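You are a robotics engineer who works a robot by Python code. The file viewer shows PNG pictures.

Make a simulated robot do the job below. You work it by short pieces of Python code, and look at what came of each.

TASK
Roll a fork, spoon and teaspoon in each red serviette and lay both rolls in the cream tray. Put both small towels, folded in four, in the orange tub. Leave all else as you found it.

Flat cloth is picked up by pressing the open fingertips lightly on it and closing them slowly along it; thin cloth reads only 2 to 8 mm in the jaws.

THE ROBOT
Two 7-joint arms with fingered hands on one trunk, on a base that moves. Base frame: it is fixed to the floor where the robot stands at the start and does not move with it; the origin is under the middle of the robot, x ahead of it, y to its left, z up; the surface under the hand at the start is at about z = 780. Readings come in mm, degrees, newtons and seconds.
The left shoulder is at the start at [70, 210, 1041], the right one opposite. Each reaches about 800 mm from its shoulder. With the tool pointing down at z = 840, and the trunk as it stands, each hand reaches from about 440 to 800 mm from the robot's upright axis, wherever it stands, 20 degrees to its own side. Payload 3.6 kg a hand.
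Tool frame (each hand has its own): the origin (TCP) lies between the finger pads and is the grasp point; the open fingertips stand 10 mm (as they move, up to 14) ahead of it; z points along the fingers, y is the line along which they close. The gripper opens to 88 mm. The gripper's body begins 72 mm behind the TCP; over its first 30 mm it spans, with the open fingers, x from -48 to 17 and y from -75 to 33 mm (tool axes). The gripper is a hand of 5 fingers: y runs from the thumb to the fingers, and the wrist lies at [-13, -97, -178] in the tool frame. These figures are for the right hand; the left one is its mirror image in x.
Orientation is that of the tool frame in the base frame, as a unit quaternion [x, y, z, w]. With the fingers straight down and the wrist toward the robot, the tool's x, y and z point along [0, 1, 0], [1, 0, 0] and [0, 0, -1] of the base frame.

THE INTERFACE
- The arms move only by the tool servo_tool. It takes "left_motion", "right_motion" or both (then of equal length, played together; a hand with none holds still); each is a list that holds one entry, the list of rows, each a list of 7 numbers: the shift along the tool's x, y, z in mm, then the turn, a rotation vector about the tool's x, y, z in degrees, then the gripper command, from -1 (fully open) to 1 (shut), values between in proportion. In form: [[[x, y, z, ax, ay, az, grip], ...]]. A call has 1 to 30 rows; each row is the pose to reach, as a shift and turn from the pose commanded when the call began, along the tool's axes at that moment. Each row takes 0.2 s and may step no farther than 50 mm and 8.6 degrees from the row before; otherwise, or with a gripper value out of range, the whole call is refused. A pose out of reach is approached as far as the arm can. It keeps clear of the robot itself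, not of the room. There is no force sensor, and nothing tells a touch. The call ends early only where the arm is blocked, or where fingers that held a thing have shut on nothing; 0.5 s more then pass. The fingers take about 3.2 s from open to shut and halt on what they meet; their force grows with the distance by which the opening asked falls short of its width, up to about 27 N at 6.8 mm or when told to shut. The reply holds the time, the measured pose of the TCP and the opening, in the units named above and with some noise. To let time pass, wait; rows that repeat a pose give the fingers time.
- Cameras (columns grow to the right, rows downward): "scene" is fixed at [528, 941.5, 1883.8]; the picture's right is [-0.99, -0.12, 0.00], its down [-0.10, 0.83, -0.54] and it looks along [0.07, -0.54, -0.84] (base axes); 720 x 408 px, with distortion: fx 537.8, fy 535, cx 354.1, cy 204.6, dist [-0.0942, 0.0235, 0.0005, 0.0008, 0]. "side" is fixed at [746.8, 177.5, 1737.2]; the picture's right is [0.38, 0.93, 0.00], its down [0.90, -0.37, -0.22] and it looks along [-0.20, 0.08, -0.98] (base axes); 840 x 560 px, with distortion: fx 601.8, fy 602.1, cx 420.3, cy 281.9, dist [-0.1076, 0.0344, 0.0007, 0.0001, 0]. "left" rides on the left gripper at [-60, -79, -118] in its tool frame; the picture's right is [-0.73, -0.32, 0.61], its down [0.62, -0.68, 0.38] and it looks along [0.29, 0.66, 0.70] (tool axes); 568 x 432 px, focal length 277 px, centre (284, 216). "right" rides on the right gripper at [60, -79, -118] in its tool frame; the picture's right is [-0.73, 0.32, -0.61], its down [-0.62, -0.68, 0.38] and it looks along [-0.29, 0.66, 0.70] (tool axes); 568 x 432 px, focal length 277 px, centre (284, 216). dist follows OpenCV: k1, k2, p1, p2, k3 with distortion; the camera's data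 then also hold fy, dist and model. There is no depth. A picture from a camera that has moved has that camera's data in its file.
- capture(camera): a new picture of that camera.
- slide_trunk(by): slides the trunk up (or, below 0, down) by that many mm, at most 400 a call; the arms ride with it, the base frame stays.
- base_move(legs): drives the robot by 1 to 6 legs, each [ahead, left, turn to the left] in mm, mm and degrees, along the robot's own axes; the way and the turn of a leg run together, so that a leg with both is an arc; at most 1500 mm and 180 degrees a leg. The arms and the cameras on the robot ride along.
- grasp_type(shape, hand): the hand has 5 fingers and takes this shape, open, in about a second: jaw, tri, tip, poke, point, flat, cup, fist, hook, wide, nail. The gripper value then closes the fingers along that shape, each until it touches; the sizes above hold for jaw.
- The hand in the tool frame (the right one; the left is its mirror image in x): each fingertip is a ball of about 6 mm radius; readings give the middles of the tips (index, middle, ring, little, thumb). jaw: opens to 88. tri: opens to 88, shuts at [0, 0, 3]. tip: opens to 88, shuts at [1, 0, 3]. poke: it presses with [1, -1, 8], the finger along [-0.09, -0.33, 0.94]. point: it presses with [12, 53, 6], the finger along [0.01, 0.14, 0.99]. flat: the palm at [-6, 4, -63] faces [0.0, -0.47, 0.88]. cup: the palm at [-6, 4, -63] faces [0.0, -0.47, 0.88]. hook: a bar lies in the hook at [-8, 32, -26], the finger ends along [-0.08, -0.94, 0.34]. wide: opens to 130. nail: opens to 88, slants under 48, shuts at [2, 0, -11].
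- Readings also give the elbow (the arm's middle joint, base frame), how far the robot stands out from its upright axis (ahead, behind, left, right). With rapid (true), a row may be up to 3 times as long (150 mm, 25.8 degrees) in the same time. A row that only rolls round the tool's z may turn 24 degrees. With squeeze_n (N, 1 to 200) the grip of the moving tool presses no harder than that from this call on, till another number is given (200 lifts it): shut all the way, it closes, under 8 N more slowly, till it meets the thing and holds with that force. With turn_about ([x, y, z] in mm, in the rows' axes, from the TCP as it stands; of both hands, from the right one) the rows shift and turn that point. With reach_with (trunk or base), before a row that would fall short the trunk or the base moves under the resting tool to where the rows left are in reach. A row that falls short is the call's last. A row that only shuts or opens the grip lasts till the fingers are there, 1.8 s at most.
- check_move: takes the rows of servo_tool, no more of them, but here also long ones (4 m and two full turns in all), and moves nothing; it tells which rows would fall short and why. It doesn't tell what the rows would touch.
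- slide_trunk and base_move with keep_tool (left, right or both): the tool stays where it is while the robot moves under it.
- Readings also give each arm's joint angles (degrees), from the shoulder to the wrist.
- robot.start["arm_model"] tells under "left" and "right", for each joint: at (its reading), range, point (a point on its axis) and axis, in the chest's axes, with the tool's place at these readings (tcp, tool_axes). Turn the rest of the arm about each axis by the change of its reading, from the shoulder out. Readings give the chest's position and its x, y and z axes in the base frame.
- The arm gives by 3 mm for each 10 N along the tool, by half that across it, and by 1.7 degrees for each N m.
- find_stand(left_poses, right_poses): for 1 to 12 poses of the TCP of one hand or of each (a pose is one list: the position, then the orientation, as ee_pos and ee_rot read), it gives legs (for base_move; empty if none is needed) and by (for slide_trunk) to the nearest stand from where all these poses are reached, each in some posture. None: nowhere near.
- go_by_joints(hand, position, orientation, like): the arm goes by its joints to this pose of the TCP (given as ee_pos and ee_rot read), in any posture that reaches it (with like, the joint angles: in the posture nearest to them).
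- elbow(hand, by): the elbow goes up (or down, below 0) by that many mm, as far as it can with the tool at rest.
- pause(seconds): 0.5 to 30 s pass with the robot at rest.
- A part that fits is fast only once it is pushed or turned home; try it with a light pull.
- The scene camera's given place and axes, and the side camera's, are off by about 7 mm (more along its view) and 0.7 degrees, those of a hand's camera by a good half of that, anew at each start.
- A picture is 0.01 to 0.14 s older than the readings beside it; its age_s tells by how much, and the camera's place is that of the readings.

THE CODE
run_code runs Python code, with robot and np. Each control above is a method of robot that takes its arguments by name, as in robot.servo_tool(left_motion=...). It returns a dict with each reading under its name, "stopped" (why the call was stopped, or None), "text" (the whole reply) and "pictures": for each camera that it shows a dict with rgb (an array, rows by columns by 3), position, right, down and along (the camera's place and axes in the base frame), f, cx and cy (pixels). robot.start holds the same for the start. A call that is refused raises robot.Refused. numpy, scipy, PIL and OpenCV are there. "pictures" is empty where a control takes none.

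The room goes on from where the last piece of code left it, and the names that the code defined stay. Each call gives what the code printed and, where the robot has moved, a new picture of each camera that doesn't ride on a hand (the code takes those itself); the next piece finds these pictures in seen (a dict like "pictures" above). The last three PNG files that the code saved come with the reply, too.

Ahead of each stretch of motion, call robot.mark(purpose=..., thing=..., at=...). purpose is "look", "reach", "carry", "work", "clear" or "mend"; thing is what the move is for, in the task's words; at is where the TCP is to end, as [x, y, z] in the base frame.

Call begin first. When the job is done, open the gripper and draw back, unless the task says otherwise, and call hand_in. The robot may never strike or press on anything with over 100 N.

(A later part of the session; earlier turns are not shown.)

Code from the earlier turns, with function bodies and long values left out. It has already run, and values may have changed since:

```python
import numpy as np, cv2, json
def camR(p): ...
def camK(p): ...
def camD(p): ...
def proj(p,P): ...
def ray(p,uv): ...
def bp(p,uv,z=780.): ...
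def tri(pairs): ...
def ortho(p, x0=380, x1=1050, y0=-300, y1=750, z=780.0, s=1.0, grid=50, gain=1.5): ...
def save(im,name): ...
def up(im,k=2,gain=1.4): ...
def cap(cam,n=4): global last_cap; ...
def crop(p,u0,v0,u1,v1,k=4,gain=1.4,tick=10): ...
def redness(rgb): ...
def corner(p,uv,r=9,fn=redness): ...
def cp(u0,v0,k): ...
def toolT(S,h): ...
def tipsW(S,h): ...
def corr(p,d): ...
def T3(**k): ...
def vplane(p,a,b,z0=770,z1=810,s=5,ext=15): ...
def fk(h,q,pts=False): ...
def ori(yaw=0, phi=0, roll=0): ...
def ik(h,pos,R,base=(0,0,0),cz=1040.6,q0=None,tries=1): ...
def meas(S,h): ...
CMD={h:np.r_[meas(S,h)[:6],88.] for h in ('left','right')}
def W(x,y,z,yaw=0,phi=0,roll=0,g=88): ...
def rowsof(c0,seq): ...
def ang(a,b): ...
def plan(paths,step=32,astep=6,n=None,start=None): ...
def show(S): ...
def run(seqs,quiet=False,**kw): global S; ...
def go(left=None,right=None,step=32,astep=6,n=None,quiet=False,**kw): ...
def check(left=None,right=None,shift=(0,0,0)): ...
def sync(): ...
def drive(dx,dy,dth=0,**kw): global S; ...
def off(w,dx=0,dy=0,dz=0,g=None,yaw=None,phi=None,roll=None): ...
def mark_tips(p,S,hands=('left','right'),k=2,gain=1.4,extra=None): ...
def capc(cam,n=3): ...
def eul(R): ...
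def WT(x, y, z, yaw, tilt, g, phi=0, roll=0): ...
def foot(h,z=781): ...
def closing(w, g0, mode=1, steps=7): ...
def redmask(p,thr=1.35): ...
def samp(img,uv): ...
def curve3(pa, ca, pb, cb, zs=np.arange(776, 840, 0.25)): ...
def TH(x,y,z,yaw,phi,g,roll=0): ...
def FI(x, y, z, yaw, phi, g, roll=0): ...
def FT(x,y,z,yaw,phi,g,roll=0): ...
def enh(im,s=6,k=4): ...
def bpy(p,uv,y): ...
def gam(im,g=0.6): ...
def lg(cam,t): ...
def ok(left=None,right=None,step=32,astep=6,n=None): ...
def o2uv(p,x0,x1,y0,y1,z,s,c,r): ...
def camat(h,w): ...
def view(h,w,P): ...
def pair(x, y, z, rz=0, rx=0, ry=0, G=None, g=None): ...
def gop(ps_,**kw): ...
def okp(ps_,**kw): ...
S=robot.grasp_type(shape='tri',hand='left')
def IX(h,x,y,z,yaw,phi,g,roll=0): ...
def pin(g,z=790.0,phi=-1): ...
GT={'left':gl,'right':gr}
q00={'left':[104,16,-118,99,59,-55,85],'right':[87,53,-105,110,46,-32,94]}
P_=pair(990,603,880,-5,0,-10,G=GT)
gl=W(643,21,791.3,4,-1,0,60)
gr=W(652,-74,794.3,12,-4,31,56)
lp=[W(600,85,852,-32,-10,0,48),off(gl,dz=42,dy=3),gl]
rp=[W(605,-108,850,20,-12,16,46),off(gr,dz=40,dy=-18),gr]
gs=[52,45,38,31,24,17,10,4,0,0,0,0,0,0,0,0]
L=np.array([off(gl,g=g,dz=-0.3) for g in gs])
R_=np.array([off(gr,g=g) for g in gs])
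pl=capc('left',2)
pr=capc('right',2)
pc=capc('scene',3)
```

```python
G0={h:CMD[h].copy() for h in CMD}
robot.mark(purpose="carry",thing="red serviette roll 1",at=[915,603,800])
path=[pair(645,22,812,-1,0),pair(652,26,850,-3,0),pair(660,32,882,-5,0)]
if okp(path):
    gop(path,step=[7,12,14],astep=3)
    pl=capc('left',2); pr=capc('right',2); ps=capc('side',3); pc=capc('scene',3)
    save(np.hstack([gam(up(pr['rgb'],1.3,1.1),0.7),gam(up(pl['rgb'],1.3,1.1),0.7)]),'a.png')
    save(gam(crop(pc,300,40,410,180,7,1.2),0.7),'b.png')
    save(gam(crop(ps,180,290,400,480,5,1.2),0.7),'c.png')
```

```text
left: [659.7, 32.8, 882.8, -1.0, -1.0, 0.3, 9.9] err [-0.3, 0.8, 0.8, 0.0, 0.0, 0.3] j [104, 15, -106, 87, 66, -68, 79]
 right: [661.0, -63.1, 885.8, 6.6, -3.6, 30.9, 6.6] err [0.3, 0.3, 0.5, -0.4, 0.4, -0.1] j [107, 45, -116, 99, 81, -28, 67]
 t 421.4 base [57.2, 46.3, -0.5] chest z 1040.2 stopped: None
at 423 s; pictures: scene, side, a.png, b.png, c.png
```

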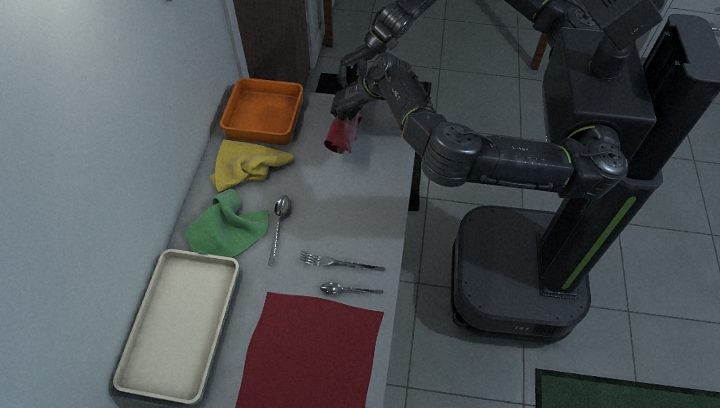

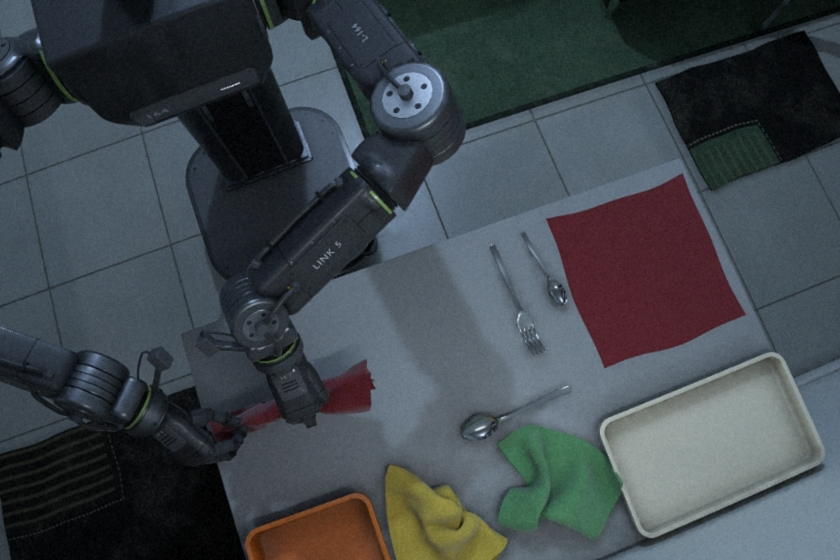

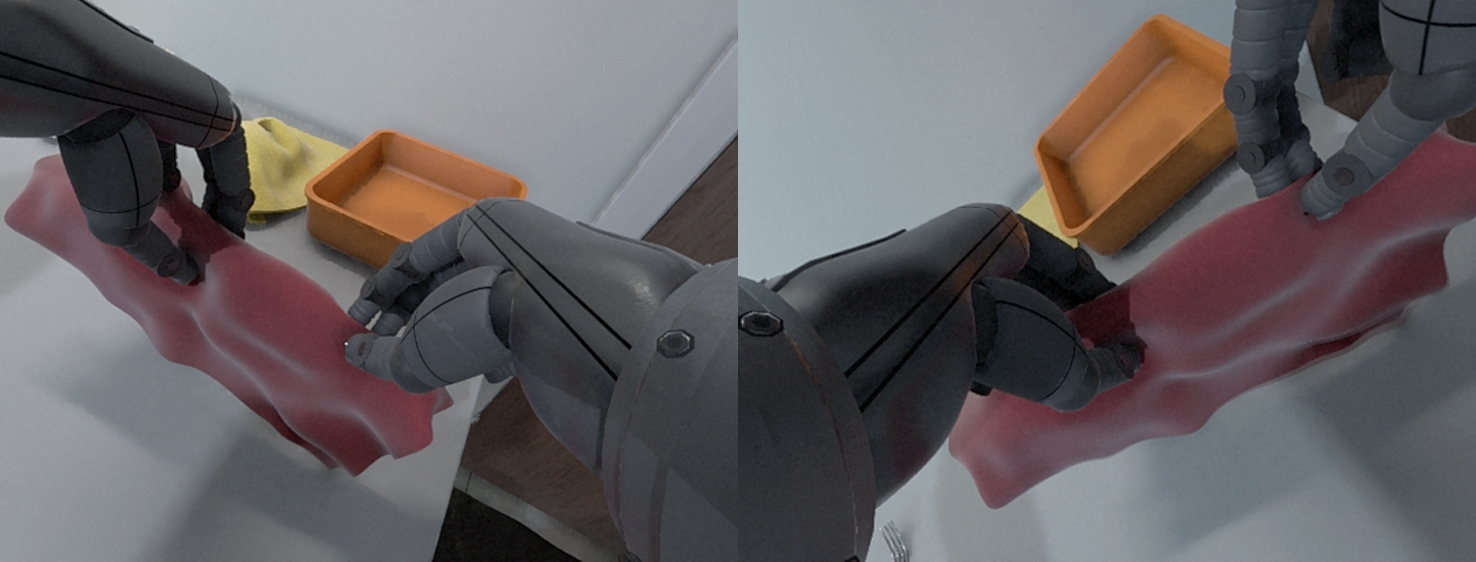

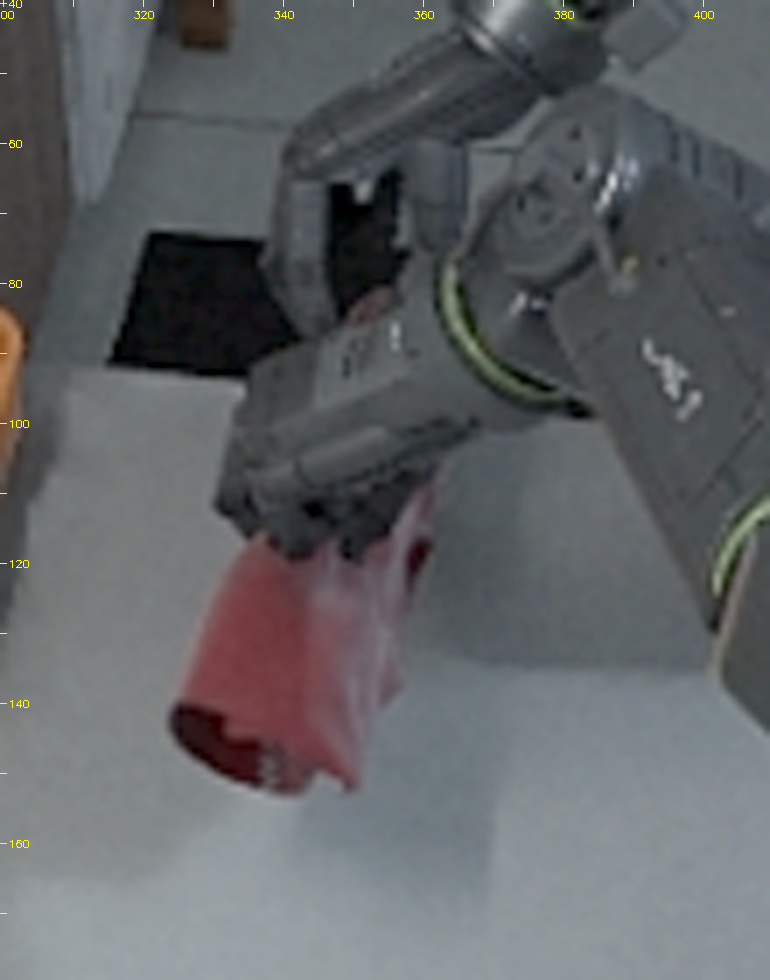

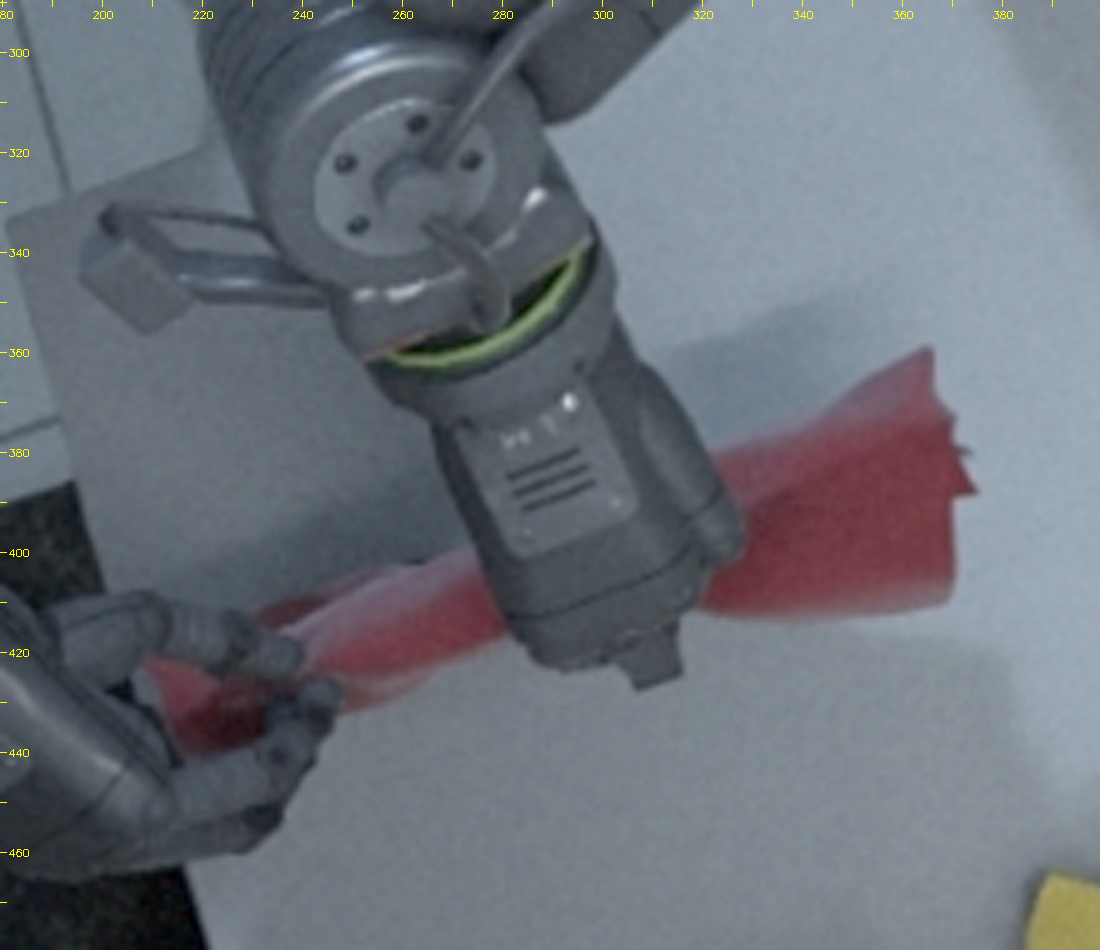

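```python
pl=capc('left',3); pr=capc('right',3)
save(gam(enh(crop(pr,110,190,370,400,4,1.1),8,1.0),0.65),'a.png'); save(gam(enh(crop(pl,330,60,568,330,4,1.1),8,1.0),0.65),'b.png')
print(S['left_fingertips'],S['right_fingertips'])
```

```text
[[-6.5, 8.7, 3.0], [7.4, 10.1, 2.0], [21.6, -4.7, -55.0], [31.2, -5.5, -58.8], [0.5, -6.7, 1.7]] [[7.5, 7.4, 3.4], [-7.8, 7.4, 1.8], [-21.6, -4.3, -51.5], [-31.4, -6.1, -56.2], [1.1, -6.1, 1.1]]
at 423 s; pictures: a.png, b.png
```

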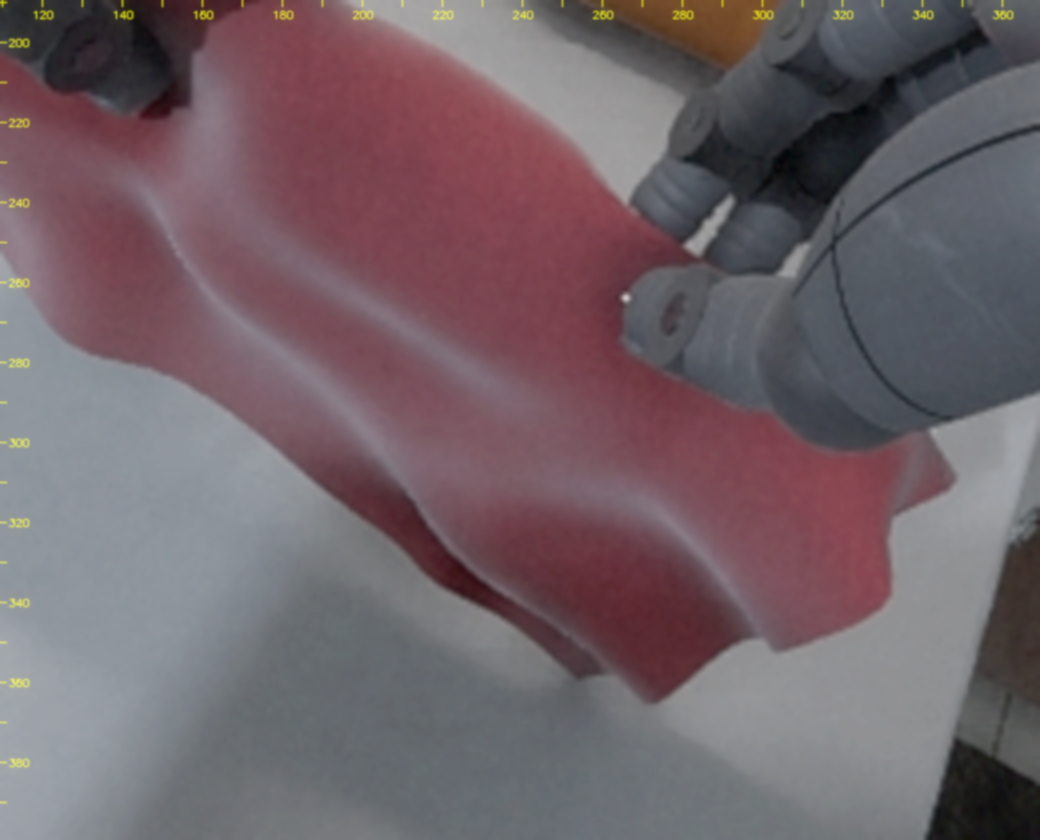

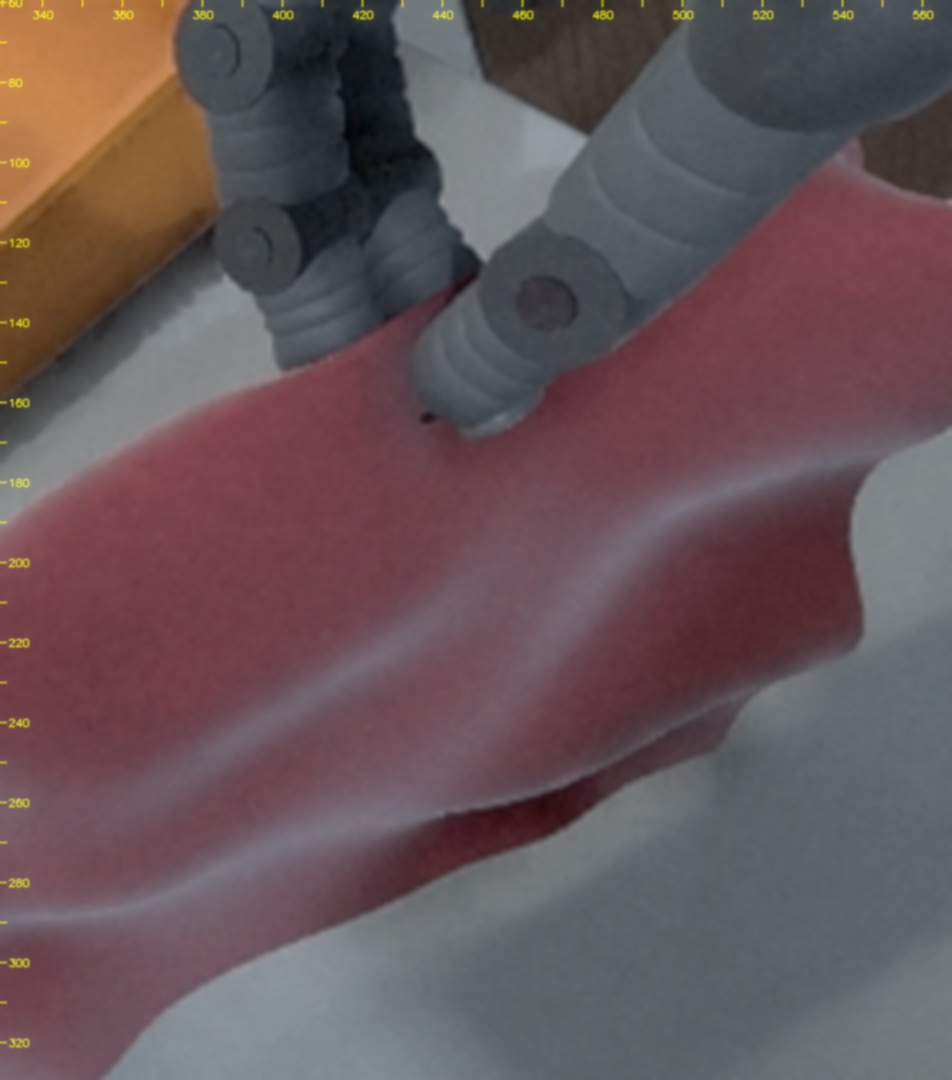

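```python
print('tail corner',tri([(pr,(255,358)),(pl,(509,246))]))
G1={h:CMD[h].copy() for h in CMD}
robot.mark(purpose="carry",thing="red serviette roll 1",at=[915,603,800])
S=robot.base_move(legs=[[153,452,0]]); sync(); show(S)
pl=capc('left',2); pr=capc('right',2); ps=capc('side',3); pc=capc('scene',3)
save(np.hstack([gam(up(pr['rgb'],1.3,1.1),0.7),gam(up(pl['rgb'],1.3,1.1),0.7)]),'a.png')
save(np.hstack([ortho(ps,740,1080,340,800,808,1.6,50,1.3),ortho(pc,740,1080,340,800,808,1.6,50,1.0)]),'b.png')
```

```text
tail corner (array([638.05254659, -67.84199845, 780.14633221]), [np.float64(0.6492106107851716), np.float64(0.649210610785077)])
 left: [820.2, 492.3, 882.4, -1.1, -1.0, 0.2, 9.7] err [0.0, 0.0, 0.0, 0.0, 0.0, 0.0] j [104, 15, -106, 87, 66, -68, 79]
 right: [820.2, 396.4, 885.8, 6.7, -3.7, 30.9, 6.6] err [0.0, 0.0, 0.0, 0.0, 0.0, 0.0] j [108, 45, -118, 99, 81, -27, 68]
 t 439.7 base [223.3, 503.2, -0.6] chest z 1040.7 stopped: None
at 441 s; pictures: scene, side, a.png, b.png
```

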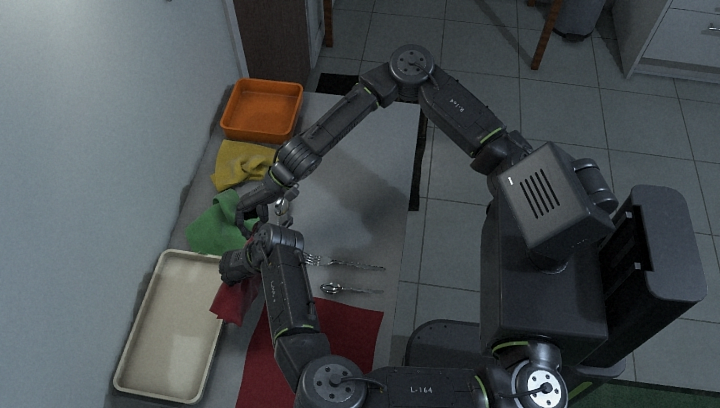

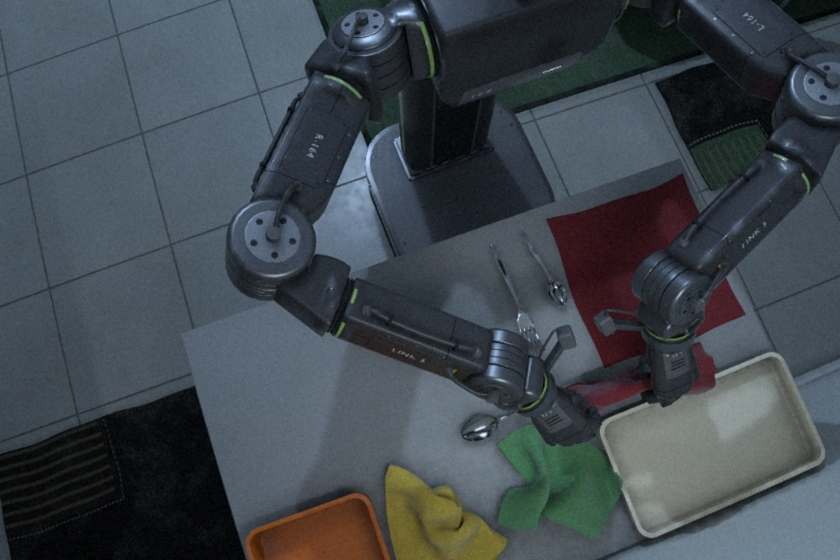

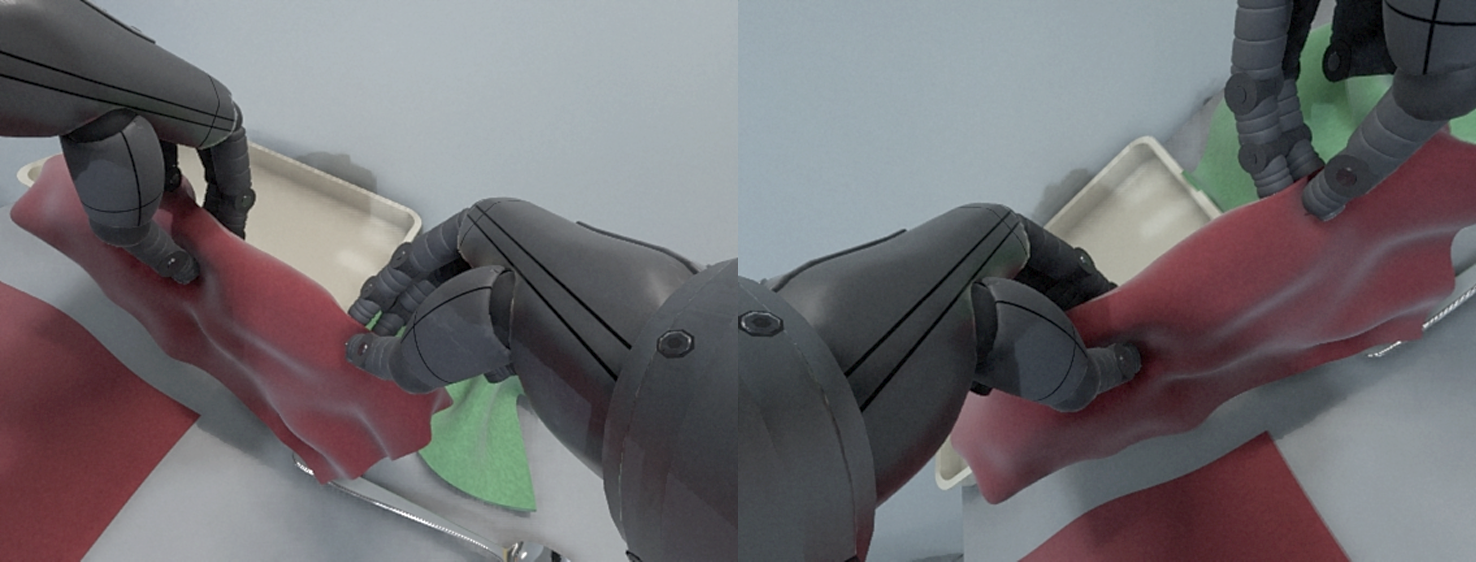

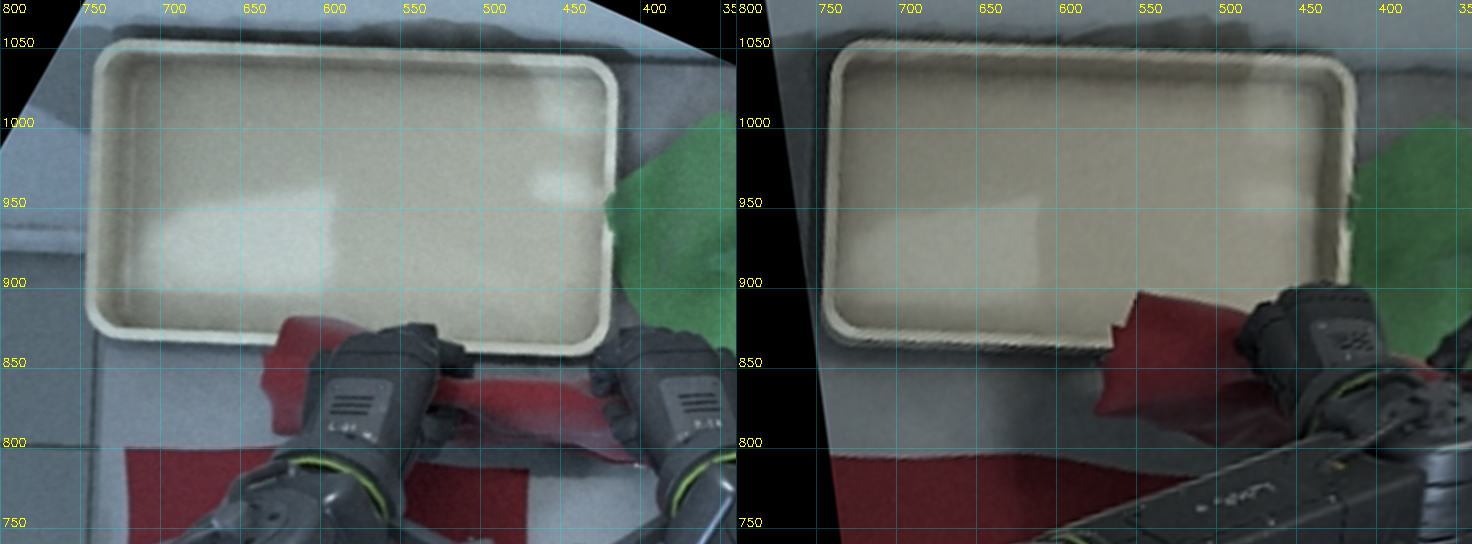

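```python
G0={h:CMD[h].copy() for h in CMD}
path=[pair(828,512,918,1,2),pair(895,572,932,3,2,-4),pair(958,603,915,5,2,-12)]
down=[pair(955,603,886,5,2,-15),pair(925,603,866,5,2,-15),pair(927,603,836,5,2,-12),pair(905,603,806,5,2,-4)]
if okp(path+down):
    gop(path,step=16,astep=3)
    pl=capc('left',2); pr=capc('right',2); ps=capc('side',3); pc=capc('scene',3)
    save(np.hstack([gam(up(pr['rgb'],1.3,1.0),0.8),gam(up(pl['rgb'],1.3,1.0),0.8)]),'a.png')
    save(gam(crop(pc,90,220,270,408,5,1.1),0.8),'b.png')
    save(gam(crop(ps,580,340,840,560,4,1.1),0.8),'c.png')
```

```text
left: [958.0, 602.1, 915.4, 4.4, -13.2, 1.3, 9.5] err [-0.0, -0.9, 0.4, 0.2, -0.1, -0.0] j [103, 18, -108, 63, 62, -54, 65]
 right: [966.4, 505.4, 917.3, 18.9, -17.6, 29.8, 1.9] err [0.2, -2.0, 0.5, -0.0, 0.1, 0.2] j [92, 14, -97, 48, 105, -27, 24]
 t 448.7 base [223.2, 502.9, -0.6] chest z 1041.4 stopped: None
at 450 s; pictures: scene, side, a.png, b.png, c.png
```

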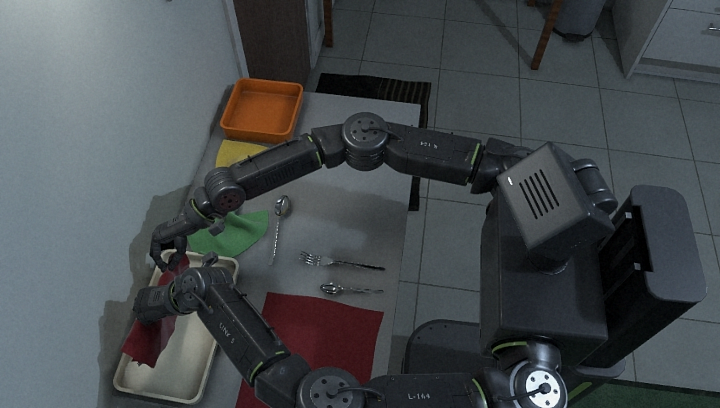

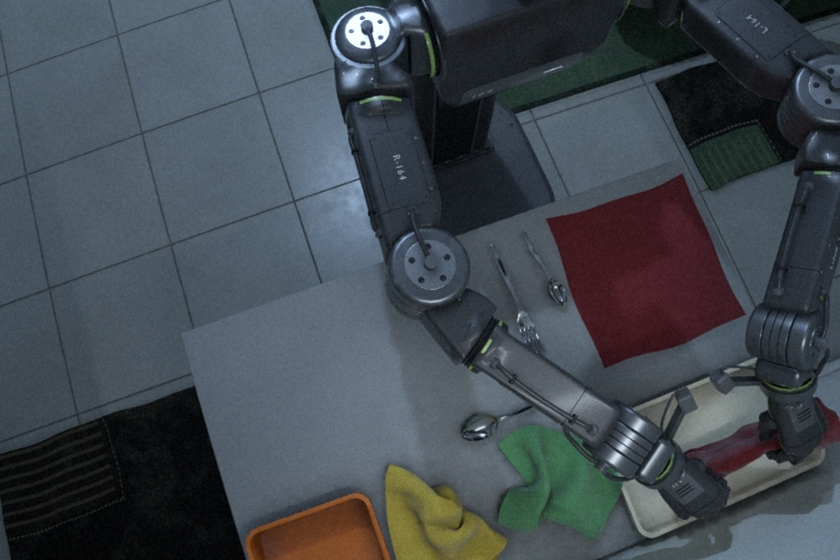

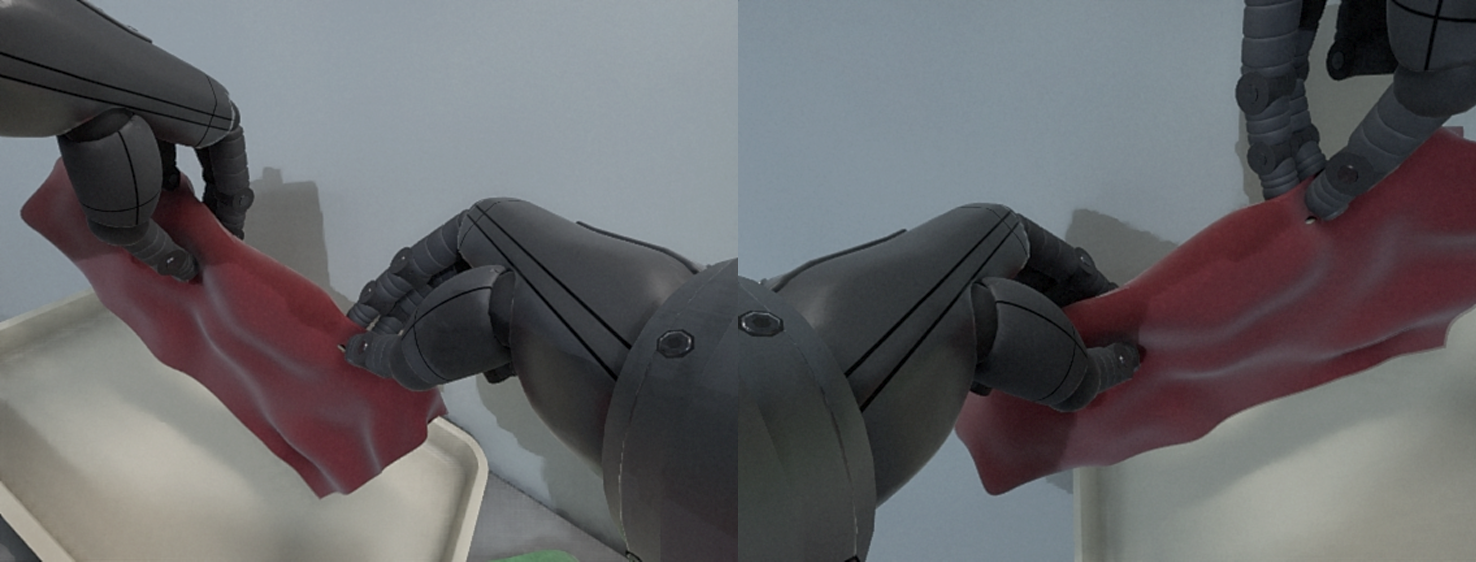

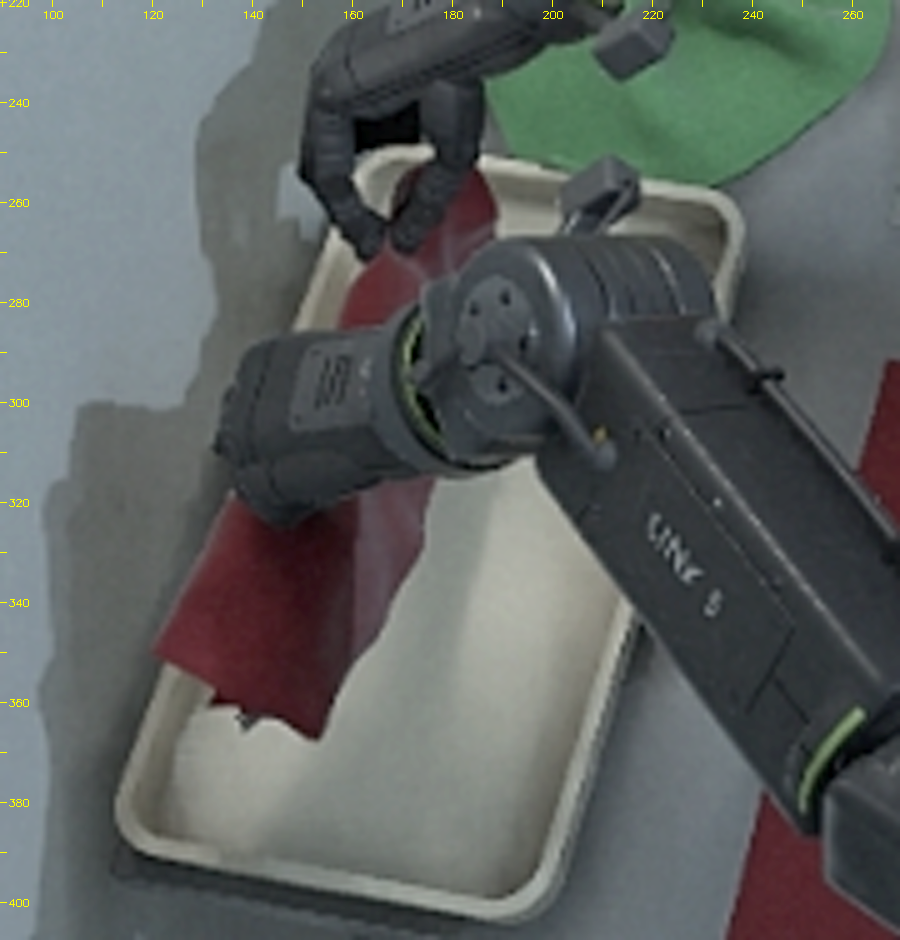

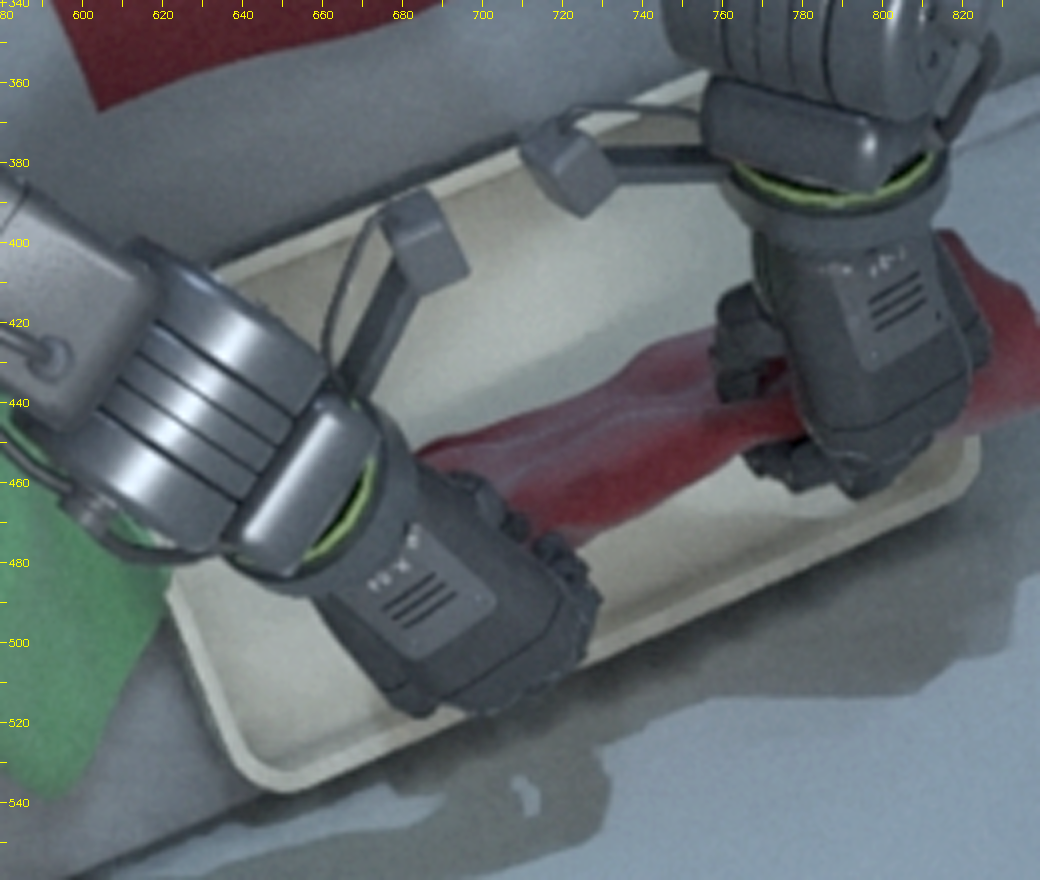

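```python
print('tail corner',tri([(pr,(246,382)),(pl,(542,267))]))
print('head tail',tri([(pc,(153,367.5)),(ps,(816,397))]))
down=[pair(958,603,884,5,2,-15),pair(926,603,864,5,2,-15),pair(927,603,838,5,2,-12)]
gop(down,step=10,astep=3)
pl=capc('left',2); pr=capc('right',2); ps=capc('side',3); pc=capc('scene',3)
save(np.hstack([gam(up(pr['rgb'],1.3,1.0),0.8),gam(up(pl['rgb'],1.3,1.0),0.8)]),'a.png')
save(gam(crop(pc,90,220,270,408,5,1.1),0.8),'b.png')
save(gam(crop(ps,580,320,840,540,4,1.1),0.8),'c.png')
```

```text
tail corner (array([948.67585725, 499.2370627 , 807.26979569]), [np.float64(0.9418075071760468), np.float64(0.9418075071758942)])
head tail (array([941.48074256, 708.57554304, 900.81052726]), [np.float64(0.5055819822926961), np.float64(0.5055819822929517)])
 left: [926.6, 602.1, 838.1, 4.3, -13.1, 1.4, 9.5] err [-0.4, -0.9, 0.1, 0.1, -0.1, 0.1] j [98, 22, -113, 75, 50, -53, 80]
 right: [935.9, 505.1, 839.4, 19.0, -17.9, 29.6, 1.9] err [0.7, -2.3, -0.4, 0.1, -0.2, -0.0] j [91, 18, -110, 61, 92, -13, 44]
 t 452.3 base [223.2, 502.9, -0.6] chest z 1040.8 stopped: None
at 454 s; pictures: scene, side, a.png, b.png, c.png
```

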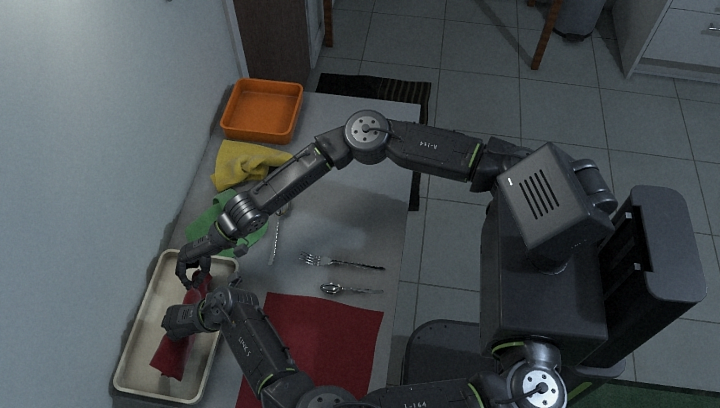

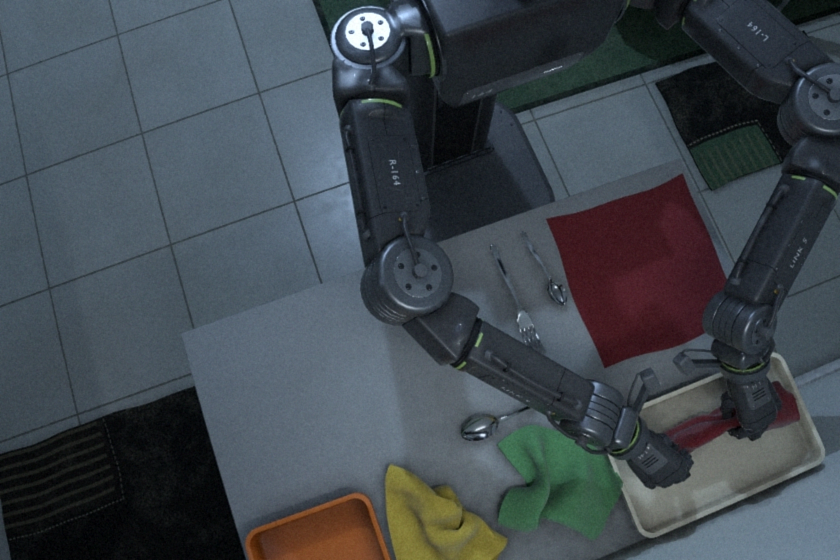

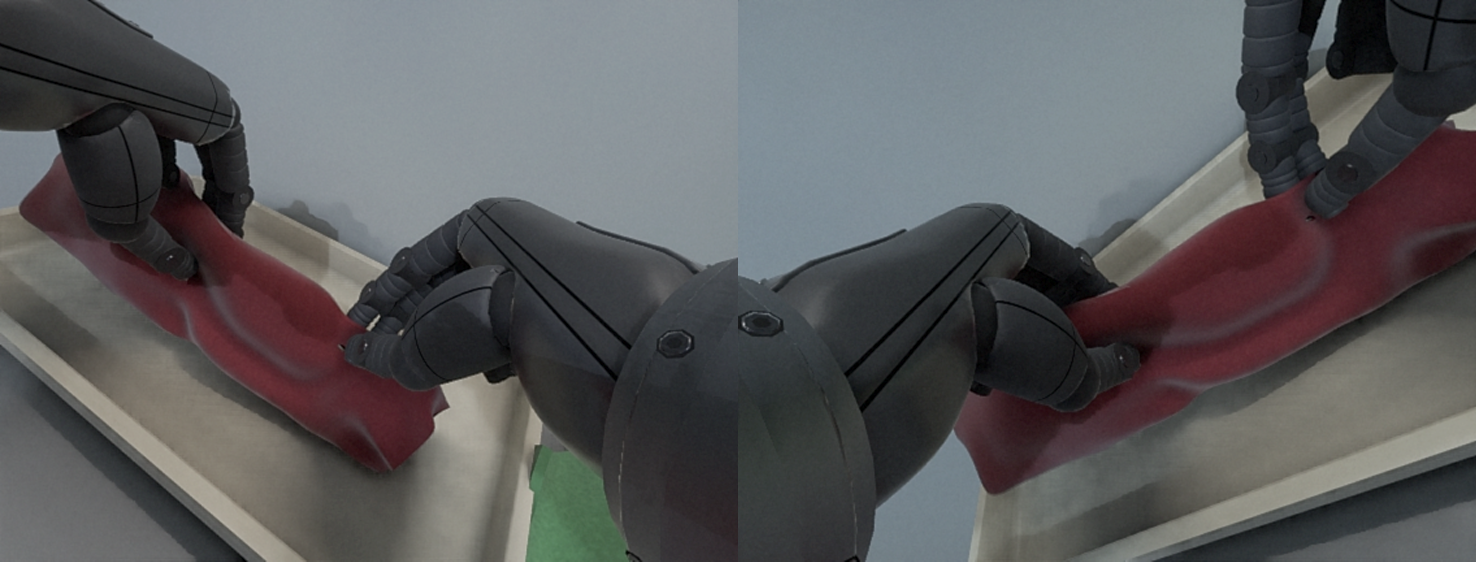

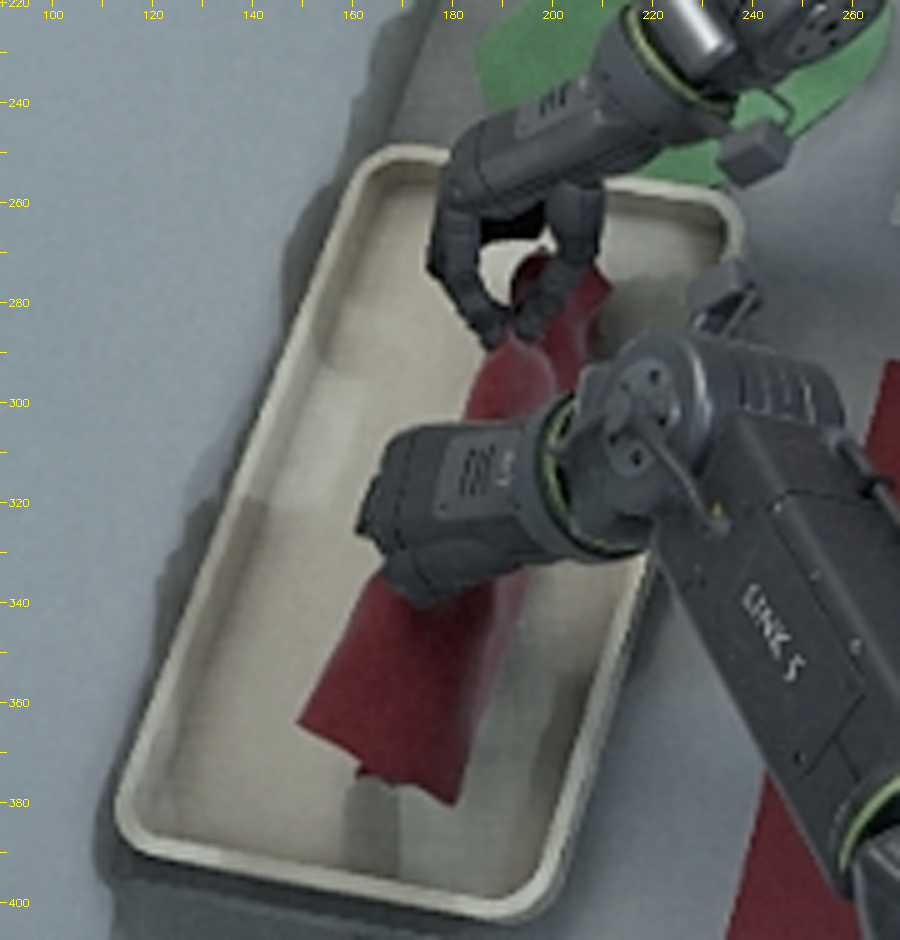

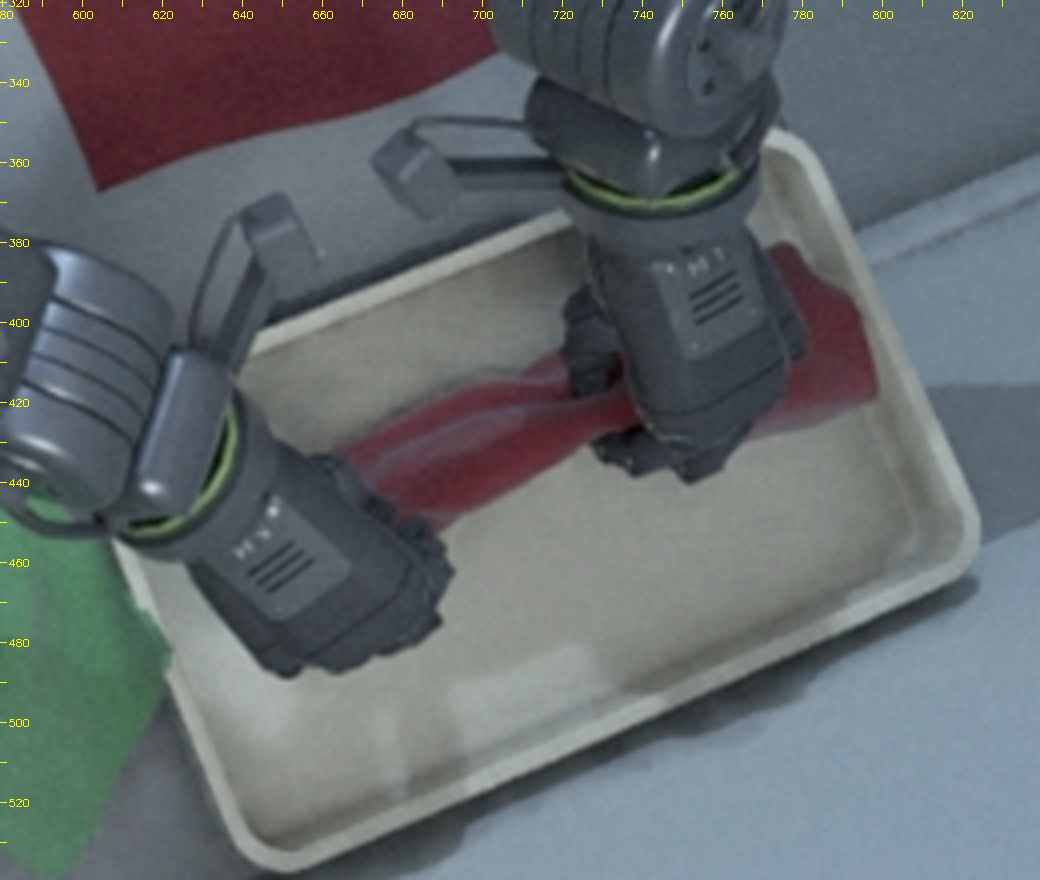

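```python
down=[pair(917,603,820,5,1,-10),pair(908,603,802,5,0,-5)]
gop(down,step=7,astep=3)
pl=capc('left',2); pr=capc('right',2); ps=capc('side',3); pc=capc('scene',3)
save(np.hstack([gam(up(pr['rgb'],1.3,1.0),0.8),gam(up(pl['rgb'],1.3,1.0),0.8)]),'a.png')
save(gam(crop(pc,90,220,270,408,5,1.1),0.8),'b.png')
save(gam(crop(ps,580,320,840,540,4,1.1),0.8),'c.png')
```

```text
left: [907.6, 601.9, 803.2, 3.9, -6.0, -0.0, 9.5] err [-0.4, -1.1, 1.2, 0.0, -0.0, 0.1] j [95, 22, -112, 74, 56, -53, 75]
 right: [915.8, 505.7, 806.6, 14.4, -9.4, 29.9, 1.9] err [-0.2, -1.8, 0.5, -0.1, -0.0, 0.2] j [89, 18, -110, 61, 95, -19, 44]
 t 458.7 base [223.2, 502.9, -0.6] chest z 1040.9 stopped: None
at 459 s; pictures: scene, side, a.png, b.png, c.png
```

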